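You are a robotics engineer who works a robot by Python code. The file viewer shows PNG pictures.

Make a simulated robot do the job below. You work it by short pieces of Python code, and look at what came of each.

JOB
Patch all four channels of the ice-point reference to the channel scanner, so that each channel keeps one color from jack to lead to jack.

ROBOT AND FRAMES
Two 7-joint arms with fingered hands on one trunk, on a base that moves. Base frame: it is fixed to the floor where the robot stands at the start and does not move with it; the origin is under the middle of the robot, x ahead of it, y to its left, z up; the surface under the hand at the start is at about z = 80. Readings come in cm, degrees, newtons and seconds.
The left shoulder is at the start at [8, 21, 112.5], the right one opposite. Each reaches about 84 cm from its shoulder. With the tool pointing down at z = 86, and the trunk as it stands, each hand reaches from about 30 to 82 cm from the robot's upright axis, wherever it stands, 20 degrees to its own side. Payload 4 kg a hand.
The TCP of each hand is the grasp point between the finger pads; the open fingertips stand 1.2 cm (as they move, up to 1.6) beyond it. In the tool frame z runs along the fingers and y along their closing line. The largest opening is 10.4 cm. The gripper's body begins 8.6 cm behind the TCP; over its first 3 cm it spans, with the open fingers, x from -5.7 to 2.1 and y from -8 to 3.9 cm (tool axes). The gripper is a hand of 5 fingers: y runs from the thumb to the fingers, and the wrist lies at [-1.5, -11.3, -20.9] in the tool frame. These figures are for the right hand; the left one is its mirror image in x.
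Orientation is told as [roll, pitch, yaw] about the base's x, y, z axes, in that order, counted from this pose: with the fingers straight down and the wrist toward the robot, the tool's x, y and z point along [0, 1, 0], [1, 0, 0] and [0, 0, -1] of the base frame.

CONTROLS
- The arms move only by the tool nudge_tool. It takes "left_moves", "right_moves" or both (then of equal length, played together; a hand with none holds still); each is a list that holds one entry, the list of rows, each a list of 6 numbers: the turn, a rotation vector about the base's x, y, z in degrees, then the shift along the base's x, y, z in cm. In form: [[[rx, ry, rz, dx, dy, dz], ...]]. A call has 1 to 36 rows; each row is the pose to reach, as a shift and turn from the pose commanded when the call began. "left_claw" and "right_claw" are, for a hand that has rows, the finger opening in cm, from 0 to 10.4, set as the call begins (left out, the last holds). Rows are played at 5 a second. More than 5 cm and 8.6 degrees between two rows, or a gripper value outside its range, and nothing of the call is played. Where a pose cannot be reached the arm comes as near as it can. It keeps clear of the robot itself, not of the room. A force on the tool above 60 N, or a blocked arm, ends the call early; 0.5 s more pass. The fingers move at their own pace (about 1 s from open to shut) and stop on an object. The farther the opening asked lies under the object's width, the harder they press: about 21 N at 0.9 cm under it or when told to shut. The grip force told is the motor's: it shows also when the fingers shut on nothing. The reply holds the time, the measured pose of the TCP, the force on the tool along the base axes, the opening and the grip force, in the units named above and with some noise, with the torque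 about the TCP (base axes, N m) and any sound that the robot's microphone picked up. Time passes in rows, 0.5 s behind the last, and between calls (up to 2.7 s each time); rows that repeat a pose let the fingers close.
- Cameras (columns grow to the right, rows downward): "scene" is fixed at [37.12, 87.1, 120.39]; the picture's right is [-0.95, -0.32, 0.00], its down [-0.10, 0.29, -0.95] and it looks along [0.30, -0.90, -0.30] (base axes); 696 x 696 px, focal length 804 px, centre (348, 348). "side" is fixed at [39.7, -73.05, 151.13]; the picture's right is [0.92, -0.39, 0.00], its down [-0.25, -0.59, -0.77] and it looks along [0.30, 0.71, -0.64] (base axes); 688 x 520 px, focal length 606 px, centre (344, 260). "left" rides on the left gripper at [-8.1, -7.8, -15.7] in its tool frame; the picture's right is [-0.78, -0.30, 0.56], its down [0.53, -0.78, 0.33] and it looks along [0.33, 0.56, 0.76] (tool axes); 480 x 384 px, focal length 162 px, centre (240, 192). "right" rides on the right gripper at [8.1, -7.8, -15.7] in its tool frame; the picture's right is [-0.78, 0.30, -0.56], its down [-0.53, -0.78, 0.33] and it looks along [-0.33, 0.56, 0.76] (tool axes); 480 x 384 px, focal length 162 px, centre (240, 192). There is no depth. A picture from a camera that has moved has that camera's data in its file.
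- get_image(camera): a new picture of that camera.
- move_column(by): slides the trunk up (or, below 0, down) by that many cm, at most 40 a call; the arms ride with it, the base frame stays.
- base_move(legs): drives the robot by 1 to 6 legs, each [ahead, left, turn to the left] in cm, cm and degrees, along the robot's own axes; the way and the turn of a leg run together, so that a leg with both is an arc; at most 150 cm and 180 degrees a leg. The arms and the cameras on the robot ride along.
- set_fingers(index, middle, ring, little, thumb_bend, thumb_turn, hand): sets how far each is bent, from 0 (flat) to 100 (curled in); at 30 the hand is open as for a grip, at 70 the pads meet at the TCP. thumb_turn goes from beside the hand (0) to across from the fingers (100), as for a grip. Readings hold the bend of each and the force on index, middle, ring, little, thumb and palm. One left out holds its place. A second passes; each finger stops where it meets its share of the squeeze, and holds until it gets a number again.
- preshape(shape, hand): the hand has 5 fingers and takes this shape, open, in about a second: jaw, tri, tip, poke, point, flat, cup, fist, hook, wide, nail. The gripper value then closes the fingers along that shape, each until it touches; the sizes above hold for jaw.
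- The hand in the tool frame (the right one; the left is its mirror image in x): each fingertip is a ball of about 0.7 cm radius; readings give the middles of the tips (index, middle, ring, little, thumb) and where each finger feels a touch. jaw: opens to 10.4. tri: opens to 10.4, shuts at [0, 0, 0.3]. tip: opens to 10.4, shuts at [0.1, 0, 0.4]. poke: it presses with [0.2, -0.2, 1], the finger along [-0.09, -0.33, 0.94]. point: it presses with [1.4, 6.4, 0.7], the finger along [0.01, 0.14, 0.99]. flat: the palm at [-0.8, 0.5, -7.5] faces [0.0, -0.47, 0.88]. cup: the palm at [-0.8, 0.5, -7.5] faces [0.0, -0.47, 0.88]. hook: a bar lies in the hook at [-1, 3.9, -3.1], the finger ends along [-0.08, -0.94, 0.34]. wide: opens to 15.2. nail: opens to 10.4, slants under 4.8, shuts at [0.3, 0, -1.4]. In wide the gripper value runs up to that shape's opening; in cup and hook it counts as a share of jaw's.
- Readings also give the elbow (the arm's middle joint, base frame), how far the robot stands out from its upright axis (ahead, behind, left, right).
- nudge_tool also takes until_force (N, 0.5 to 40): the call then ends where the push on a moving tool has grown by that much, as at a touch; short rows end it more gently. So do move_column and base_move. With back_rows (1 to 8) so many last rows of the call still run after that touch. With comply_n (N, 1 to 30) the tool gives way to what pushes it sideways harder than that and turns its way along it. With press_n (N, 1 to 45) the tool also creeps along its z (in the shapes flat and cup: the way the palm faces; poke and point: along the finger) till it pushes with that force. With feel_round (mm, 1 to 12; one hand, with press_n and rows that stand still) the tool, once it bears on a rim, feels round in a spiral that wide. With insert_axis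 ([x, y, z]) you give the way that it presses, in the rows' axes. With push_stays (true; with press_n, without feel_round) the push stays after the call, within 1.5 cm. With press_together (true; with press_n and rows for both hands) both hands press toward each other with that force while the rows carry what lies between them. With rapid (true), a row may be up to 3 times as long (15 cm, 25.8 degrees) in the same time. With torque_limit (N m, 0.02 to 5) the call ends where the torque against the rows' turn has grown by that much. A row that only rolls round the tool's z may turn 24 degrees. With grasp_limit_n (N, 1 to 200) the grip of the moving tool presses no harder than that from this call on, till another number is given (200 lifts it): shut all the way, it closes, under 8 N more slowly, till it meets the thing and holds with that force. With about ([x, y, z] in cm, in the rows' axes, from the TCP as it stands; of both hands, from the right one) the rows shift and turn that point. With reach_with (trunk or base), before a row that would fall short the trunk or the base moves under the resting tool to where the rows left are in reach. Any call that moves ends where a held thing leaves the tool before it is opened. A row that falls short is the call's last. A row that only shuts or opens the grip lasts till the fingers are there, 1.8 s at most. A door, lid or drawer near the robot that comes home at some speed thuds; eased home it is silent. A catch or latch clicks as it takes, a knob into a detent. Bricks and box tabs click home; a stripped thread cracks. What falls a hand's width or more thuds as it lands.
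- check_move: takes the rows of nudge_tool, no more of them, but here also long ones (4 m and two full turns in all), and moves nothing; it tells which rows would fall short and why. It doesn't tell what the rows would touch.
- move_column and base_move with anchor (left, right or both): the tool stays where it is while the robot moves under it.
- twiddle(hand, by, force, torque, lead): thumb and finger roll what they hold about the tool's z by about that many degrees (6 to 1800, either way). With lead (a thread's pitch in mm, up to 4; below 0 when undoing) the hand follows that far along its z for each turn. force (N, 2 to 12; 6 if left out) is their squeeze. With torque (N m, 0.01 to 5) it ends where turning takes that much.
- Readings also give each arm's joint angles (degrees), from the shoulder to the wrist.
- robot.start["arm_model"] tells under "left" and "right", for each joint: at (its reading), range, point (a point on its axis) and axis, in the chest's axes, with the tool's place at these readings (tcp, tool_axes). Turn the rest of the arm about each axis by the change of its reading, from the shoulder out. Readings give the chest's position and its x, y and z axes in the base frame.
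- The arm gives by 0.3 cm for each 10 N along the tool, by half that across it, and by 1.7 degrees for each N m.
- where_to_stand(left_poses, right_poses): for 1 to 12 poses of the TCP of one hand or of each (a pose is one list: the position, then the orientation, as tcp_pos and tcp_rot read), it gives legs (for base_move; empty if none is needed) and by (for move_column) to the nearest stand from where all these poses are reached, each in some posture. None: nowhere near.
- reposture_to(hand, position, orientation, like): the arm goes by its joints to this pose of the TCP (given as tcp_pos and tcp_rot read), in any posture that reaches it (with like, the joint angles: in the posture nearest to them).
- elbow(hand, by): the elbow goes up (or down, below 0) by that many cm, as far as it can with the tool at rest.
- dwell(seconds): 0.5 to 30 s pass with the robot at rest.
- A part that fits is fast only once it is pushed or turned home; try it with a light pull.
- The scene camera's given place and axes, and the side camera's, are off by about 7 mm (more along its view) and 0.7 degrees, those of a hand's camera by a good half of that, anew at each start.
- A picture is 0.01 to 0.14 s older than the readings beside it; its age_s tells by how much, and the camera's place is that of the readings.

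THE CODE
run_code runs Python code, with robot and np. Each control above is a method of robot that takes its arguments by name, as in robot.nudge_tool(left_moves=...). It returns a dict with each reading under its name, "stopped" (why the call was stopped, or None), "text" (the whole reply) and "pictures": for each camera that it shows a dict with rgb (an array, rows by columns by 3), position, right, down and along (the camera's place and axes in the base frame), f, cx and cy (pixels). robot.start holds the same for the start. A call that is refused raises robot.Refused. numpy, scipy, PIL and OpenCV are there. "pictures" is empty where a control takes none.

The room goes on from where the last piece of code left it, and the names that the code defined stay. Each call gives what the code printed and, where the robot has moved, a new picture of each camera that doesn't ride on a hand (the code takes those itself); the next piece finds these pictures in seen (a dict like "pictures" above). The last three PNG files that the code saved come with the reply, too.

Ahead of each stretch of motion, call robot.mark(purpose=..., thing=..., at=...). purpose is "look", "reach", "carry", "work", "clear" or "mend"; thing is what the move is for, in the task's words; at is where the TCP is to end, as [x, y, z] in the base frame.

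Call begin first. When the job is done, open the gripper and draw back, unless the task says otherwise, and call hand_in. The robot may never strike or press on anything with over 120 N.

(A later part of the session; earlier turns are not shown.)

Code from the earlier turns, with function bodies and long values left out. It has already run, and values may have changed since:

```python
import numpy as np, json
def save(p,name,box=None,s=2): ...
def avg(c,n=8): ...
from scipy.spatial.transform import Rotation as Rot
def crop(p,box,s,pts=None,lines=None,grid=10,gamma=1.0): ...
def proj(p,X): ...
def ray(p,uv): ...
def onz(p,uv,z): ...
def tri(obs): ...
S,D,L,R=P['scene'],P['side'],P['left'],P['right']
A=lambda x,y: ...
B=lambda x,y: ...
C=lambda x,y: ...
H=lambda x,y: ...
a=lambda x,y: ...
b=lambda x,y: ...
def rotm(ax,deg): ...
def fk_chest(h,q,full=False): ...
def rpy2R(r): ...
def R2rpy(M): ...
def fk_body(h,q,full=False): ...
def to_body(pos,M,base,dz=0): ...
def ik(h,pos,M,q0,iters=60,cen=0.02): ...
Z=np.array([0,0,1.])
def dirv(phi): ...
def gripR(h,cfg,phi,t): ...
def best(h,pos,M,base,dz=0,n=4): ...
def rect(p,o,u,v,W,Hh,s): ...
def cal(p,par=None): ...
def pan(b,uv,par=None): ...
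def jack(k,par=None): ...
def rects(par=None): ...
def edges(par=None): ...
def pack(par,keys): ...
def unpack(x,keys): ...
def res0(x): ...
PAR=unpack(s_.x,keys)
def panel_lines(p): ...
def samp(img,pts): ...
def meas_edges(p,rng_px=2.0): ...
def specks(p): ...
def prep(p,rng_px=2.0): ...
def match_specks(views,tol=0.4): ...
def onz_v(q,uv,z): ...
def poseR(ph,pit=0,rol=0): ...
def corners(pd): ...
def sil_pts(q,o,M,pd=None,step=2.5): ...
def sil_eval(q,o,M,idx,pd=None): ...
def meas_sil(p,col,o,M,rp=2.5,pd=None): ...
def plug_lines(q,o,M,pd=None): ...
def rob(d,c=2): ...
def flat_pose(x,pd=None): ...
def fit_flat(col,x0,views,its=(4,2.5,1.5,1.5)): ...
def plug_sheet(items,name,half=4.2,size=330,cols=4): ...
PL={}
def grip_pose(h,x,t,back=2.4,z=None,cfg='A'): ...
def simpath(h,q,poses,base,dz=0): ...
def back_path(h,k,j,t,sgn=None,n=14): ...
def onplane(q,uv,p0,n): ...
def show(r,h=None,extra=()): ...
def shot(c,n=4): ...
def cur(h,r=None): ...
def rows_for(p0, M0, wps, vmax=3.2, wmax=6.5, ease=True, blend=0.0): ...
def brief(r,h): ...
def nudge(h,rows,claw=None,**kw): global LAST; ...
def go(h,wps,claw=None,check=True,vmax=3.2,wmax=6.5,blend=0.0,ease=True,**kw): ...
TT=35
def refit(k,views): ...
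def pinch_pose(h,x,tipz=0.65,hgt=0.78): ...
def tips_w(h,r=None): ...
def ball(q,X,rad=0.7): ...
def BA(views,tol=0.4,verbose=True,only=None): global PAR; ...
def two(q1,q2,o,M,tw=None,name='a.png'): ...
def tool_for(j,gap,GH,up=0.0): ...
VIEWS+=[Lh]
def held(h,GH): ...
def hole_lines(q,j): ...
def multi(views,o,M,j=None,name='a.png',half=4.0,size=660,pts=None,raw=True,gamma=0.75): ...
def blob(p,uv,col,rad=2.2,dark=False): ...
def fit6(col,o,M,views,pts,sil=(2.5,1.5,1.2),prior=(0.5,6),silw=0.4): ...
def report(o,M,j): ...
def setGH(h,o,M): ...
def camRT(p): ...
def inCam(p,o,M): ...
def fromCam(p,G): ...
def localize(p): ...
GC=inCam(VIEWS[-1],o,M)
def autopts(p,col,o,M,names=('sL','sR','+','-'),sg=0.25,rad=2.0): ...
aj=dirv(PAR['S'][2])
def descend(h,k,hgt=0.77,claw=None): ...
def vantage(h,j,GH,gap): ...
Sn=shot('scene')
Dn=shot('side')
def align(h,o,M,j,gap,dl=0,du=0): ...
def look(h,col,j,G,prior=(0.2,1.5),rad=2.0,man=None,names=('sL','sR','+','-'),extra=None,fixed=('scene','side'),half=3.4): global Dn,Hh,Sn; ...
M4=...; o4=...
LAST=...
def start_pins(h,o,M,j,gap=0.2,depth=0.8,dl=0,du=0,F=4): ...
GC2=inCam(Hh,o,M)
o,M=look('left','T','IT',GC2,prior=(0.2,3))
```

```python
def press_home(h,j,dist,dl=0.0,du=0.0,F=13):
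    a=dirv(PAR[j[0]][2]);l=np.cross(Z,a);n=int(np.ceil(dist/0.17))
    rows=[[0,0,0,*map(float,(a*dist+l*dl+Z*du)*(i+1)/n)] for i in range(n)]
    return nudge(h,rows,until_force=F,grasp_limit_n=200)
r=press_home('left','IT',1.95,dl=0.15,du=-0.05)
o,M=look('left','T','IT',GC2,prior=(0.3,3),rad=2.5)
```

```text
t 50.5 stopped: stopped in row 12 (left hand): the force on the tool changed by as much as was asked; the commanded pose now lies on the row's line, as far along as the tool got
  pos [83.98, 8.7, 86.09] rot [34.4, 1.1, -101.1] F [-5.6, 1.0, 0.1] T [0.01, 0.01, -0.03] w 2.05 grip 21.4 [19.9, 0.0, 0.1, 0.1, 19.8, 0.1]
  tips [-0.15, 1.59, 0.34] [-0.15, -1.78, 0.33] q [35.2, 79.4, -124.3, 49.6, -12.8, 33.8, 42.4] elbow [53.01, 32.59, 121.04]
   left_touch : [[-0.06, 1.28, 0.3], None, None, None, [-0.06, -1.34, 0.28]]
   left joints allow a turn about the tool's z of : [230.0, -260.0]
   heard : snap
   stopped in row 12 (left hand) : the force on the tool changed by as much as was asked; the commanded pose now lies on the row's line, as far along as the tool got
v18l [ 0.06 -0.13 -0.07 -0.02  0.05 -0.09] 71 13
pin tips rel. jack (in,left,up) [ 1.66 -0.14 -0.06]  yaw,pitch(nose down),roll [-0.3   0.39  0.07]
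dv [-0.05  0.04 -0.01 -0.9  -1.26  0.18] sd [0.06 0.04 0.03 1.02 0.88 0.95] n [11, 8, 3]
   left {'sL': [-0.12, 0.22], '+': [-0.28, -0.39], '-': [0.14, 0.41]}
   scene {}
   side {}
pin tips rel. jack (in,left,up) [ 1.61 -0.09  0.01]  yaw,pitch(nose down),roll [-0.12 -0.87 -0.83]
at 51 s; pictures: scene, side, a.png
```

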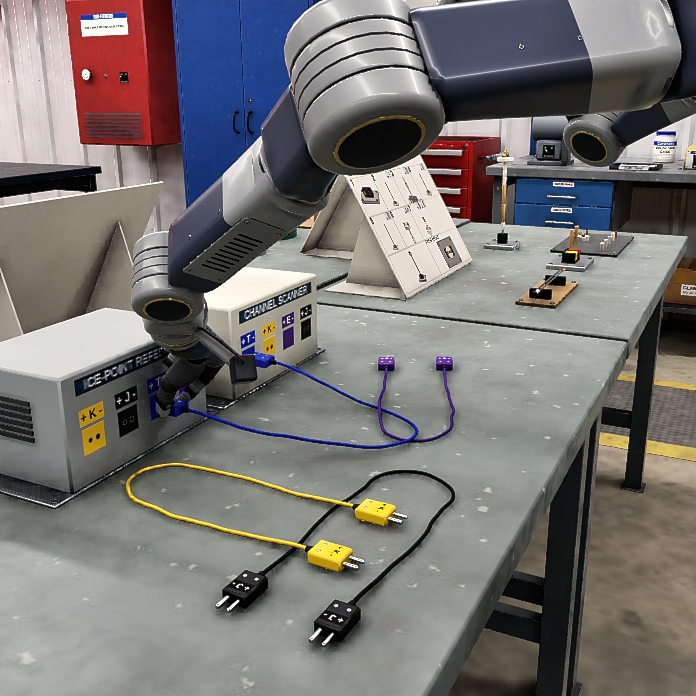

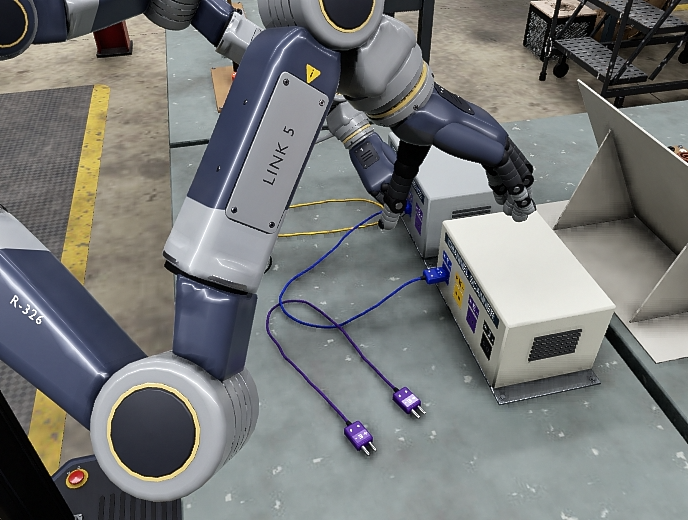

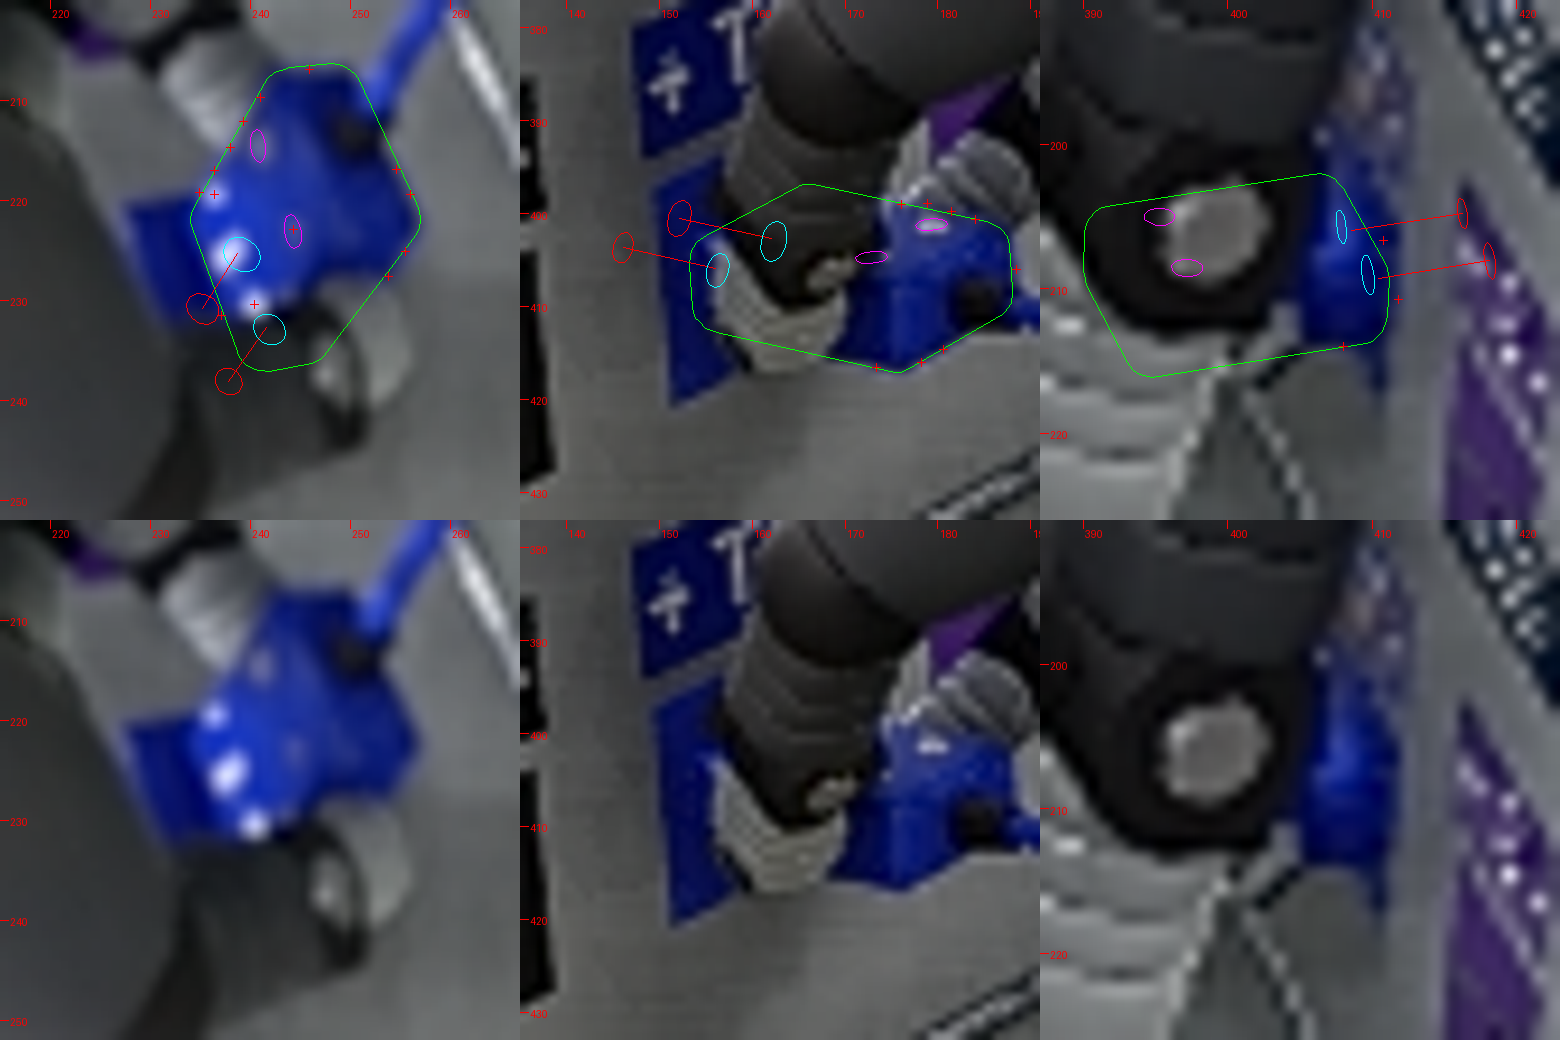

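```python
for k in['K1','K2','J1','J2','E1','E2']:
    old=PL[k].copy();x=refit(k,[Sn,Dn]);print('   was',old)
def longrows(h,wps):
    p0,M0=cur(h);return [[*map(float,np.degrees(Rot.from_matrix(M@M0.T).as_rotvec())),*map(float,p-p0)] for p,M in wps]
def turn_path(h,pa,pha,pb,phb,ta=None,tb=None,lift=4,n=4):
    ta=ta or TT;tb=tb or TT
    return [(pa+(pb-pa)*s+Z*lift*np.sin(np.pi*s),gripR(h,'A',pha+(phb-pha)*s,ta+(tb-ta)*s)) for s in np.linspace(0,1,n+1)[1:]]
p0,M0=cur('left')
for k,j in[('K1','IK'),('K2','SK'),('K2','IK'),('K1','SK')]:
    p,M=pinch_pose('left',PL[k],0.35,0.88);pj=jack(j)-2.4*aj+Z*0.5
    w=[(p0-aj*2+Z*3,M0)]+turn_path('left',p0-aj*2+Z*3,-9,p+Z*3,PL[k][2])+[(p,M),(p+Z*3,M)]+turn_path('left',p+Z*3,PL[k][2],pj,-9)
    print(k,j,robot.check_move(left_moves=[longrows('left',w)])['text'])
```

```text
K1 [ 56.89  26.45 167.84   0.01] 0.12 [32, 0]
   was [ 56.9   26.47 167.92   0.  ]
K2 [ 55.1   17.58 168.76   0.  ] 0.09 [29, 0]
   was [ 55.11  17.6  169.23   0.  ]
J1 [55.36 36.5  77.99  0.  ] 0.12 [18, 0]
   was [55.34 36.49 78.15  0.  ]
J2 [64.19 34.75 78.    0.  ] 0.07 [19, 0]
   was [64.16 34.74 78.48  0.  ]
E1 [ 59.66 -31.77 -76.9    0.04] 0.39 [10, 24]
   was [ 59.58 -31.83 -78.58   0.  ]
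E2 [ 68.3  -29.17 -73.78   0.02] 0.14 [8, 16]
   was [ 68.24 -29.17 -74.29   0.  ]
K1 IK every row is in reach
left fingertips at the last pose, as now bent (base frame): [[85.5, 17.9, 85.7], [83.0, 20.1, 91.3], [84.0, 20.2, 92.8], [84.7, 20.2, 93.9], [86.0, 21.2, 85.7]]
K2 SK every row is in reach
left fingertips at the last pose, as now bent (base frame): [[80.0, -17.1, 85.7], [77.4, -14.8, 91.3], [78.4, -14.8, 92.8], [79.2, -14.8, 93.9], [80.5, -13.8, 85.7]]
K2 IK every row is in reach
left fingertips at the last pose, as now bent (base frame): [[85.5, 17.9, 85.7], [83.0, 20.1, 91.3], [84.0, 20.2, 92.8], [84.7, 20.2, 93.9], [86.0, 21.2, 85.7]]
K1 SK every row is in reach
left fingertips at the last pose, as now bent (base frame): [[80.0, -17.1, 85.7], [77.4, -14.8, 91.3], [78.4, -14.8, 92.8], [79.2, -14.8, 93.9], [80.5, -13.8, 85.7]]
at 51 s; pictures: scene, side
```

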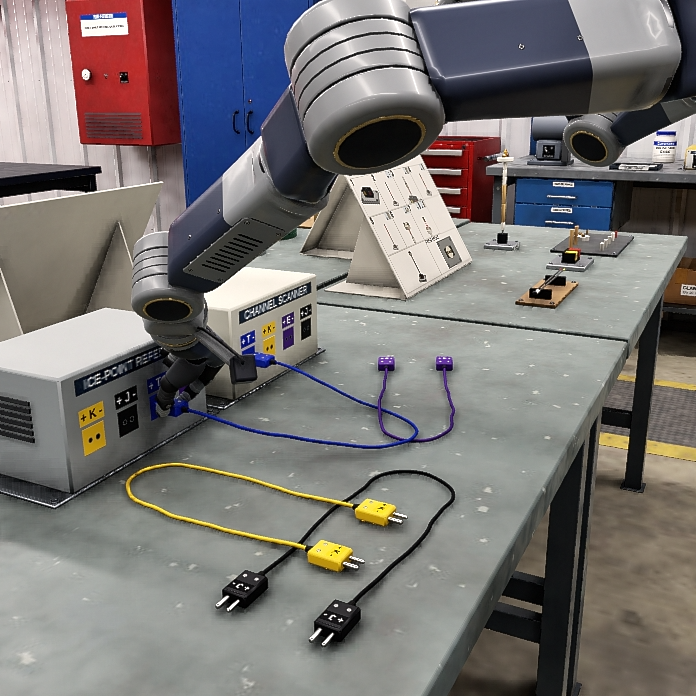

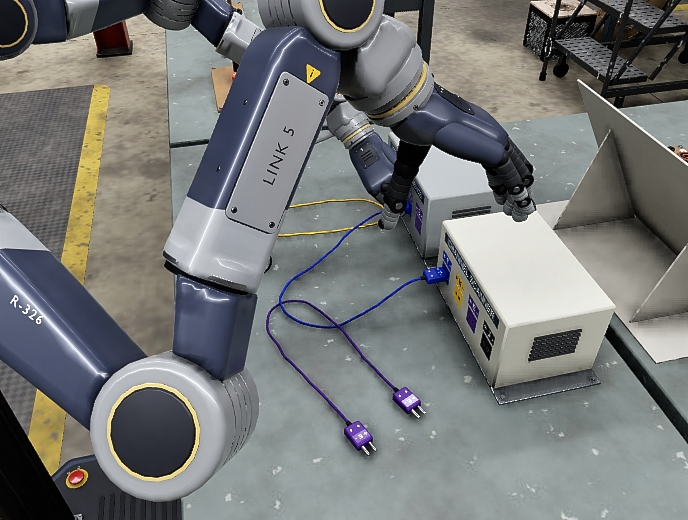

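```python
def release(h,j,thing,claw=4.0):
    a=dirv(PAR[j[0]][2]);F=-np.array(LAST[h+'_ft_force'])@a;d=float(np.clip(F/13,0,1.0));p0,M0=cur(h)
    robot.mark(purpose='clear',thing=thing,at=[float(v) for v in p0-a*2.3+Z*3])
    pts=[-a*d*0.7,-a*d,-a*(d+0.1)+Z*0.15,-a*(d+0.5)+Z*0.9,-a*(d+1.2)+Z*2,-a*(d+2)+Z*3]
    return nudge(h,[[0,0,0,*map(float,v)] for v in pts],claw=claw)
release('left','IT','blue plug in the reference')
p0,M0=cur('left');p,M=pinch_pose('left',PL['K1'],0.35,0.88)
robot.mark(purpose='reach',thing='yellow lead plug',at=[float(v) for v in p])
w=turn_path('left',p0,-9,p+Z*4.5,PL['K1'][2],lift=1.5,n=6)+[(p+Z*2.5,M)]
r=go('left',w,claw=4.0,blend=0.6)
Hh=shot('left');Sn=shot('scene');Dn=shot('side');localize(Hh)
x=refit('K1',[Hh,Sn,Dn,S])
tw=tips_w('left');q=cal(Hh)
crop(q,(160,130,400,330),5,lines=plug_lines(q,*flat_pose(x))+plug_lines(q,*flat_pose(PL['K2']))+[ball(q,tw[0]),ball(q,tw[4])],gamma=0.9).save('a.png')
```

```text
t 52.2 stopped: None
  pos [81.99, 9.17, 89.09] rot [34.6, 1.0, -100.8] F [-0.5, -1.1, 0.0] T [-0.04, 0.03, -0.03] w 4.08 grip 0.2 [0.0, 0.0, 0.0, 0.0, 0.1, 0.0]
  tips [0.06, 2.76, 0.4] [0.1, -2.83, 0.27] q [40.4, 85.5, -125.5, 61.4, -13.2, 29.7, 45.3] elbow [51.56, 35.07, 124.22]
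   left joints allow a turn about the tool's z of : [230.0, -280.0]
t 58.8 stopped: None
  pos [58.97, 26.02, 83.72] rot [35.0, -0.2, 78.1] F [0.4, -0.8, 0.0] T [0.0, -0.04, 0.03] w 4.1 grip 0.2 [0.0, 0.1, 0.0, 0.0, 0.0, 0.0]
  tips [0.06, 2.76, 0.4] [0.1, -2.83, 0.27] q [37.0, 72.1, -118.6, 70.2, 68.8, -105.6, 117.4] elbow [51.97, 33.24, 117.58]
   left joints allow a turn about the tool's z of : [200.0, -50.0]
v19l [ 0.06  0.21 -0.12 -0.01 -0.04 -0.03] 0 17
K1 [ 56.88  26.46 168.04   0.01] 0.15 [19, 30, 0, 34]
at 59 s; pictures: scene, side, a.png
```

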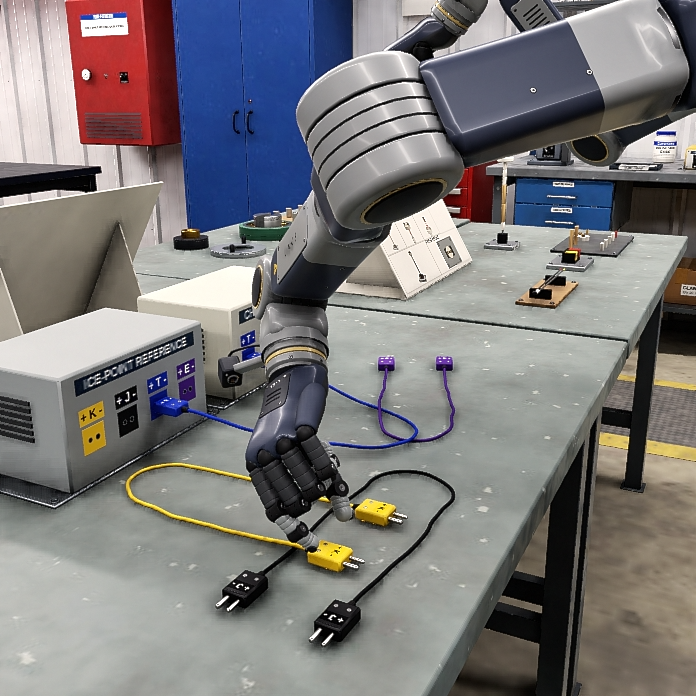

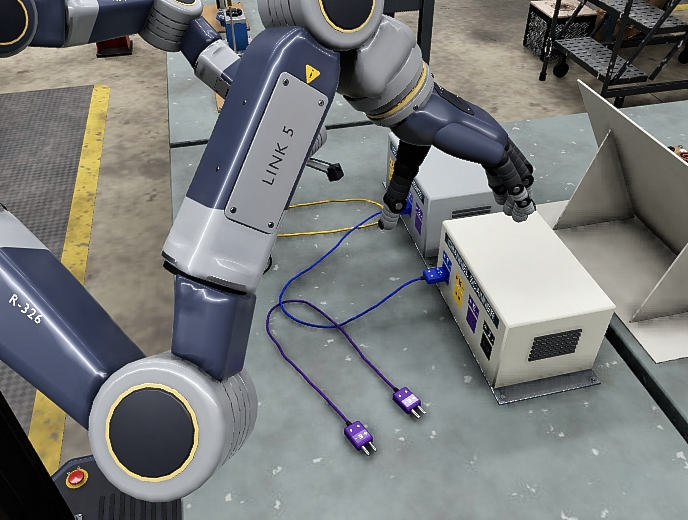

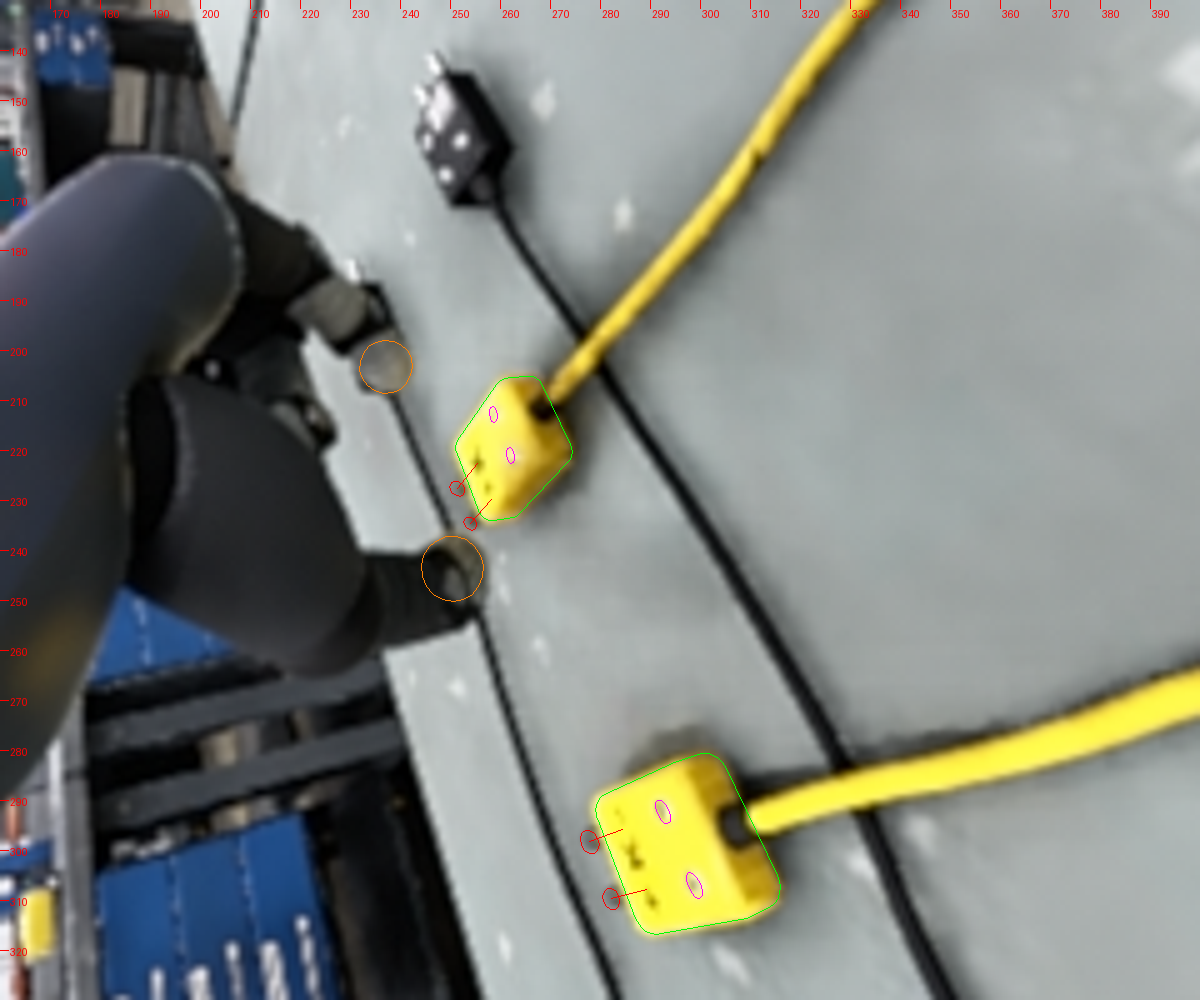

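```python
VIEWS.append(Hh)
for p in VIEWS:
    if p.get('id'): p['sig']=np.array([.06,.06,.06,.08,.08,.08])
BA(VIEWS,0.4,True)
def true_tcp(h,Hh):
    p,M=cur(h);e=PAR[Hh['id']];c=cal(Hh)['position']-e[:3];dR=Rot.from_rotvec(np.radians(e[3:])).as_matrix()
    return c+e[:3]+dR@(p-c),dR@M
x=refit('K1',[Hh,Sn,S]);print(true_tcp('left',Hh)[0],cur('left')[0])
def descend(h,k,Hh,hgt=0.88):
    p,M=pinch_pose(h,PL[k],tipz=0.35,hgt=hgt);p0,M0=true_tcp(h,Hh)
    r=nudge(h,rows_for(p0,M0,[(p+Z*1.2,M),(p,M)],vmax=0.7,wmax=3,ease=False),until_force=4)
    o,Mp=flat_pose(PL[k]);G=[M.T@(o-p),M.T@Mp];G[0][1]=-0.05
    return tuple(G),p,M
GH,pk,Mk=descend('left','K1',Hh);print(GH[0])
```

```text
scene [ 0.09 -0.7   0.76  0.03  0.68  0.69] +- [0.11 0.04 0.1  0.01 0.07 0.03]
side [ 0.34  0.2   0.5  -0.17 -0.74 -0.13] +- [0.12 0.06 0.12 0.03 0.06 0.05]
left [-0.08  0.07 -0.48 -0.03  0.   -0.11] +- [0.04 0.03 0.04 0.07 0.04 0.04]
right [ 0.09  0.19  0.49 -0.03 -0.25 -0.15] +- [0.09 0.08 0.08 0.08 0.09 0.08]
I [87.78 18.95 -8.96] +- [0.04 0.04 0.08]
S [ 83.1  -10.67  -8.96] +- [0.04 0.04 0.08]
zj [85.52] +- [0.04]
zt [80.01] +- [0.04]
dims [5.4  1.58 1.49 1.79 1.89 3.66 9.98 5.38 7.17] +- [0.01 0.   0.01 0.   0.01 0.01 0.01 0.01 0.01]
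left v5l 104 edge med 0.10 12 speck med 0.12 [-0.05  0.    0.03  0.08 -0.02  0.02]
left v6l 28 edge med 0.07 12 speck med 0.08 [ 0.06  0.04 -0.01 -0.02  0.01 -0.02]
left v11l 66 edge med 0.13 16 speck med 0.12 [-0.04 -0.02  0.1   0.01  0.02  0.05]
left v12l 78 edge med 0.08 14 speck med 0.05 [ 0.04 -0.06  0.05  0.02 -0.03 -0.03]
left v15l 81 edge med 0.10 15 speck med 0.09 [-0.01  0.03 -0.01 -0.05  0.05 -0.  ]
left v19l 0 edge med 0.00 16 speck med 0.04 [ 0.03  0.06 -0.1  -0.02 -0.03 -0.04]
K1 [ 56.88  26.37 168.08   0.01] 0.14 [19, 30, 34]
[59.01 26.09 83.61] [58.97 26.02 83.72]
t 60.2 stopped: None
  pos [59.27, 25.79, 81.37] rot [35.0, -0.2, 78.0] F [-1.5, 0.3, -0.4] T [0.02, 0.0, 0.01] w 4.1 grip 0.1 [0.0, 0.0, 0.0, 0.0, 0.0, 0.0]
  tips [0.06, 2.76, 0.4] [0.1, -2.83, 0.27] q [34.9, 70.4, -120.4, 66.2, 69.0, -102.8, 116.9] elbow [51.87, 32.26, 116.44]
   left joints allow a turn about the tool's z of : [190.0, -50.0]
[ 1.68 -0.05  1.78]
at 60 s; pictures: scene, side
```

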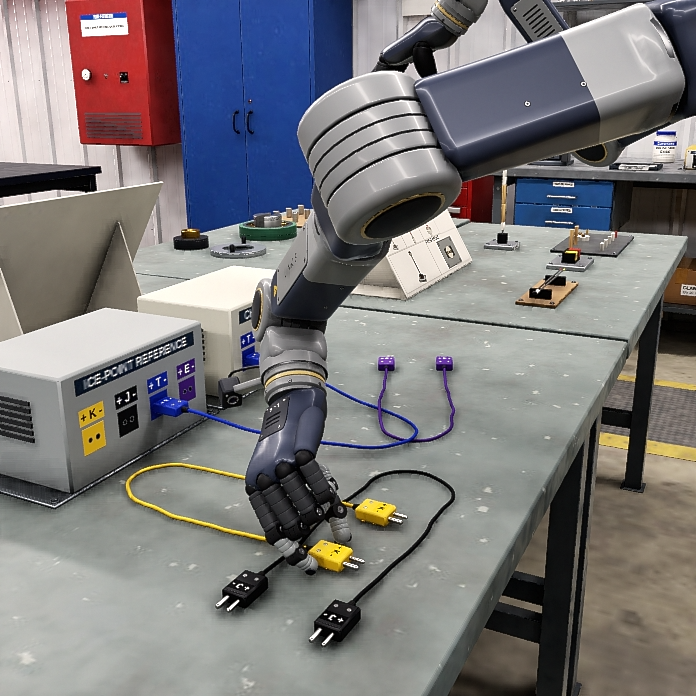

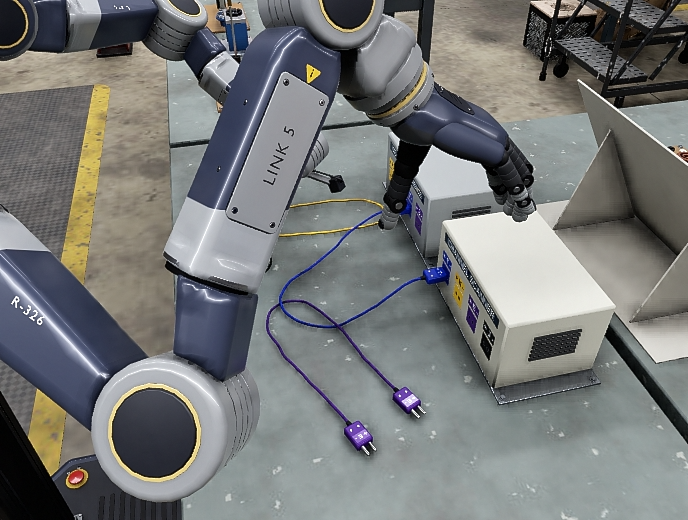

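```python
def pinch_lift(h,dz=0.0,lim=10,lift=3.0):
    rows=[[0,0,0,0,0,dz]]*5+[[0,0,0,0,0,dz+lift*s] for s in(0.1,0.3,0.62,1.0)]
    r=nudge(h,rows,claw=0,grasp_limit_n=lim)
    assert r['stopped'] is None and 1.8<r[h+'_grip_width']<2.7 and r[h+'_finger forces'][0]>4
pt,Mt=tool_for('SK',1.0,GH)
robot.mark(purpose='carry',thing='yellow lead plug to the scanner yellow jack',at=[float(v) for v in tool_for('SK',-1.5,GH)[0]])
pinch_lift('left',dz=-0.08)
p0,M0=cur('left');ph=PL['K1'][2]
pts=[np.array(v,float) for v in[(61,24,89),(65,17,91),(69,7,91.5),(72,-4,91),(74,-13,89)]]
w=[(pp_,gripR('left','A',ph+(-9-ph)*s,TT)) for pp_,s in zip(pts,(0.12,0.33,0.55,0.77,0.95))]+[(pt-aj*1.5+Z*0.3,Mt),(pt,Mt)]
rows=rows_for(p0,M0,w,vmax=2.8,wmax=6.8,blend=0.6);print(len(rows))
c=robot.check_move(left_moves=[rows]);assert 'every row is in reach' in c['text'],c['text']
r=nudge('left',rows)
o,M=look('left','K','SK',GC,prior=(0.3,3),names=('+',))
```

```text
t 63.1 stopped: None
  pos [59.3, 25.83, 84.18] rot [35.5, 0.0, 77.9] F [-1.1, 0.3, -0.3] T [0.01, 0.03, 0.0] w 2.14 grip 10.2 [9.4, 0.1, 0.0, 0.1, 9.4, 0.0]
  tips [-0.11, 1.59, 0.39] [-0.02, -1.92, 0.31] q [36.8, 73.4, -118.5, 70.6, 70.1, -106.2, 116.9] elbow [52.19, 33.34, 117.84]
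   left_touch : [[-0.03, 1.16, 0.39], None, None, None, [0.04, -1.44, 0.34]]
   left joints allow a turn about the tool's z of : [200.0, -50.0]
30
t 70.2 stopped: None
  pos [77.38, -15.41, 85.95] rot [34.6, 0.1, -99.1] F [0.4, 0.2, -0.1] T [0.0, -0.01, 0.01] w 2.14 grip 9.6 [9.2, 0.0, 0.0, 0.0, 9.3, 0.0]
  tips [-0.11, 1.59, 0.39] [-0.02, -1.92, 0.31] q [3.9, 85.4, -136.4, 57.5, 18.7, 5.2, 42.6] elbow [57.24, 16.84, 124.67]
   left_touch : [[-0.01, 1.17, 0.42], None, None, None, [-0.01, -1.44, 0.29]]
   left joints allow a turn about the tool's z of : [80.0, -180.0]
v20l [-0.01 -0.04  0.05 -0.01 -0.05 -0.02] 18 14
pin tips rel. jack (in,left,up) [-1.15 -0.2  -0.03]  yaw,pitch(nose down),roll [-0.54 -0.45  1.08]
dv [ 0.11  0.13 -0.03  0.51  2.07  1.65] sd [0.03 0.03 0.02 1.48 0.93 1.34] n [11, 6, 7]
   left {}
   scene {}
   side {}
pin tips rel. jack (in,left,up) [-1.03  0.03 -0.17]  yaw,pitch(nose down),roll [1.16 1.58 1.61]
at 70 s; pictures: scene, side, a.png
```

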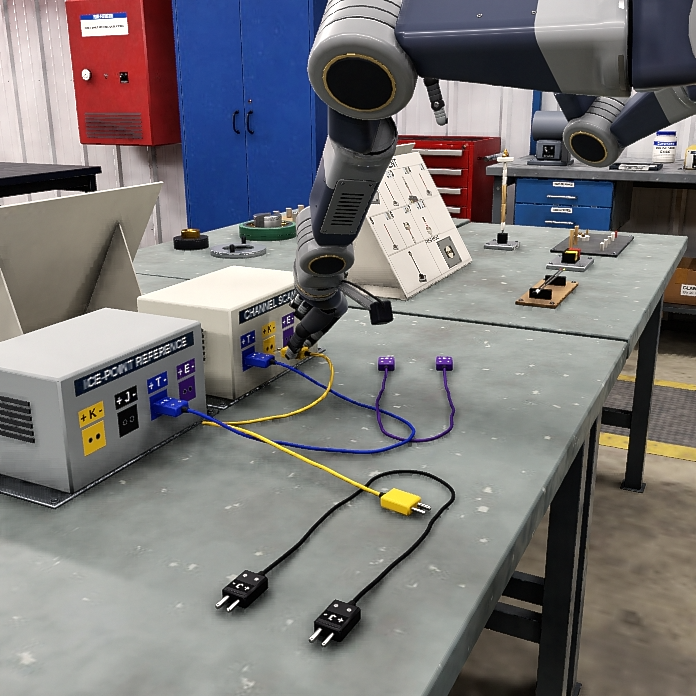

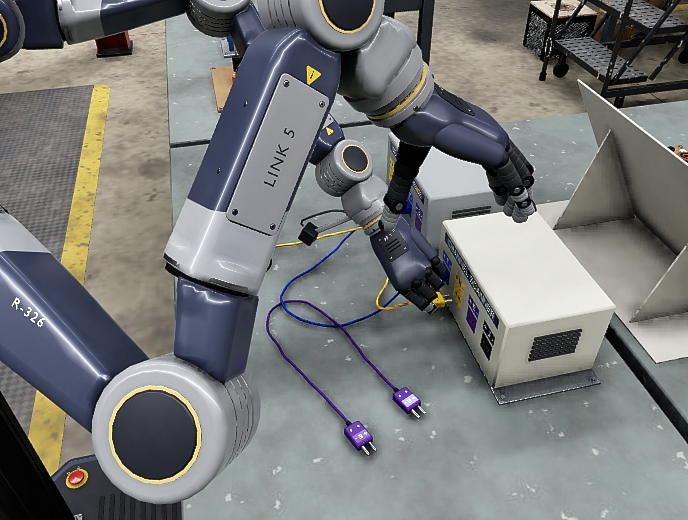

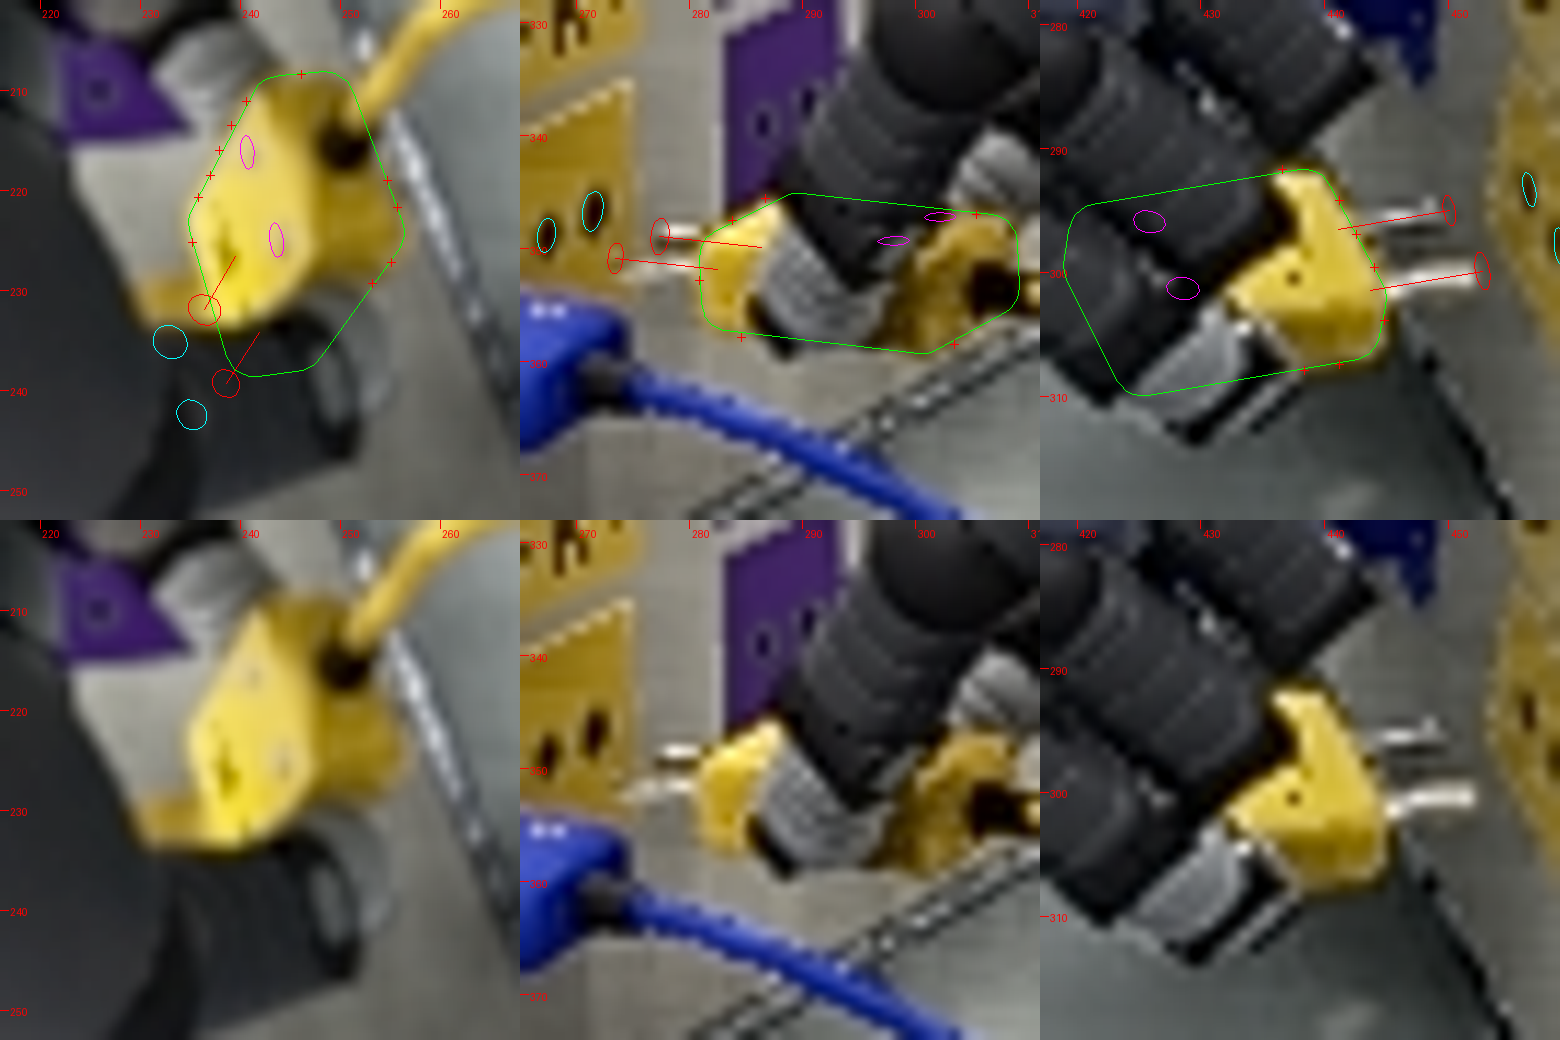

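```python
hp=autopts(Hh,'K',o,M,names=('sL','sR'),sg=0.35);print(hp)
dp=autopts(Dn,'K',o,M,names=('-',),sg=0.4);dp.update({'pL':(np.array([449.6,294.9]),.5),'pR':(np.array([452.6,300.1]),.4)})
sp={'pL':(np.array([274.0,351.6]),.6),'pR':(np.array([277.3,348.9]),.5)}
o4,M4,pp=fit6('K',o,M,[Hh,Sn,Dn],[hp,sp,dp],prior=(0.3,3),sil=(1.5,1.2));report(o4,M4,'SK')
multi([Hh,Sn,Dn],o4,M4,'SK',size=520,half=3.4,pts=pp)
crop(Sn,(140,320,470,540),4).save('b.png')
```

```text
{'sL': (array([243.93, 224.43]), 0.35), 'sR': (array([239.54, 215.86]), 0.35)}
dv [-0.02 -0.02  0.01 -0.68  0.66  0.99] sd [0.02 0.02 0.02 1.11 0.57 0.73] n [11, 6, 7]
   left {'sL': [-0.35, 0.32], 'sR': [0.99, 0.24]}
   scene {'pL': [-0.48, -0.4], 'pR': [0.02, 0.25]}
   side {'-': [0.3, -0.03], 'pL': [0.13, 0.14], 'pR': [-0.04, -0.25]}
pin tips rel. jack (in,left,up) [-1.06  0.07 -0.2 ]  yaw,pitch(nose down),roll [2.16 2.22 0.96]
at 70 s; pictures: a.png, b.png
```

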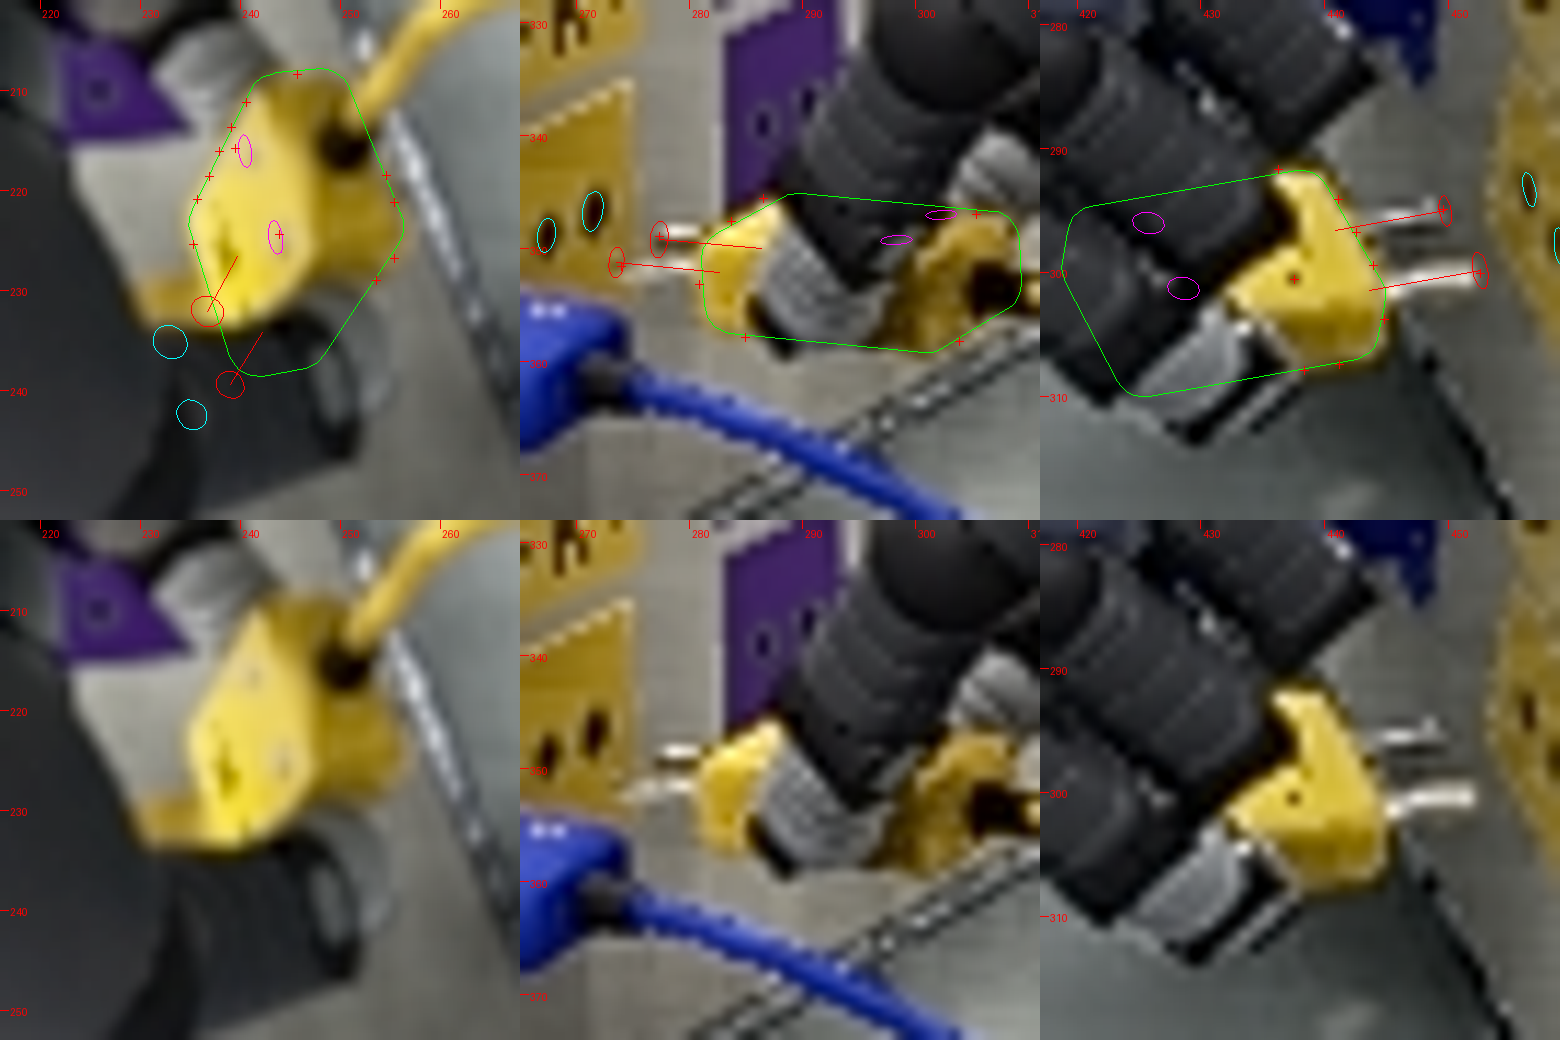

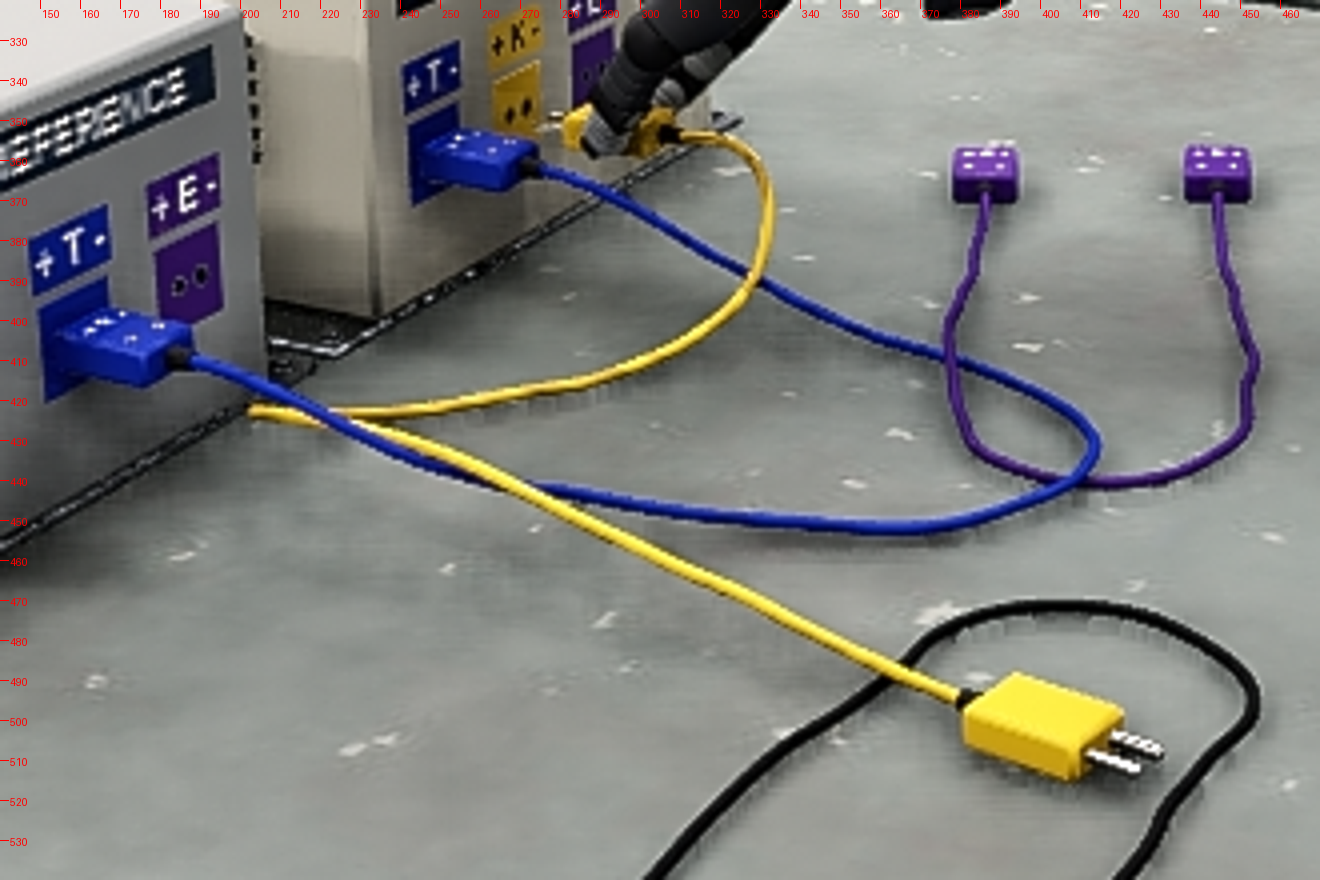

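```python
GC2=inCam(Hh,o4,M4)
robot.mark(purpose='work',thing='yellow plug into the scanner yellow jack',at=[float(v) for v in align('left',o4,M4,'SK',-1.5)[0]])
r=start_pins('left',o4,M4,'SK',gap=0.3,dl=0.02,du=-0.01)
o,M=look('left','K','SK',GC2,prior=(0.2,2),names=())
```

```text
t 72.9 stopped: stopped in row 10 (left hand): the force on the tool changed by as much as was asked; the commanded pose now lies on the row's line, as far along as the tool got
  pos [78.83, -15.46, 85.94] rot [36.7, -0.8, -101.1] F [-0.5, 1.3, 0.6] T [0.03, 0.02, 0.06] w 2.14 grip 9.6 [9.5, 0.0, 0.1, 0.0, 10.1, 0.0]
  tips [-0.11, 1.59, 0.39] [-0.12, -1.91, 0.29] q [4.7, 82.8, -133.7, 53.1, 16.4, 8.6, 39.4] elbow [57.15, 17.16, 123.01]
   left_touch : [[-0.13, 1.05, 0.37], None, None, None, [-0.1, -1.43, 0.31]]
   left joints allow a turn about the tool's z of : [70.0, -180.0]
   stopped in row 10 (left hand) : the force on the tool changed by as much as was asked; the commanded pose now lies on the row's line, as far along as the tool got
v21l [ 0.04 -0.02  0.   -0.08  0.01 -0.04] 19 14
pin tips rel. jack (in,left,up) [ 0.51 -0.   -0.03]  yaw,pitch(nose down),roll [ 0.15  0.1  -0.06]
dv [-0.02  0.04  0.01  0.76 -0.58 -0.74] sd [0.04 0.03 0.02 1.3  0.96 1.24] n [11, 5, 6]
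   left {}
   scene {}
   side {}
pin tips rel. jack (in,left,up) [ 0.49 -0.01  0.02]  yaw,pitch(nose down),roll [-0.6  -0.47  0.7 ]
at 73 s; pictures: scene, side, a.png
```

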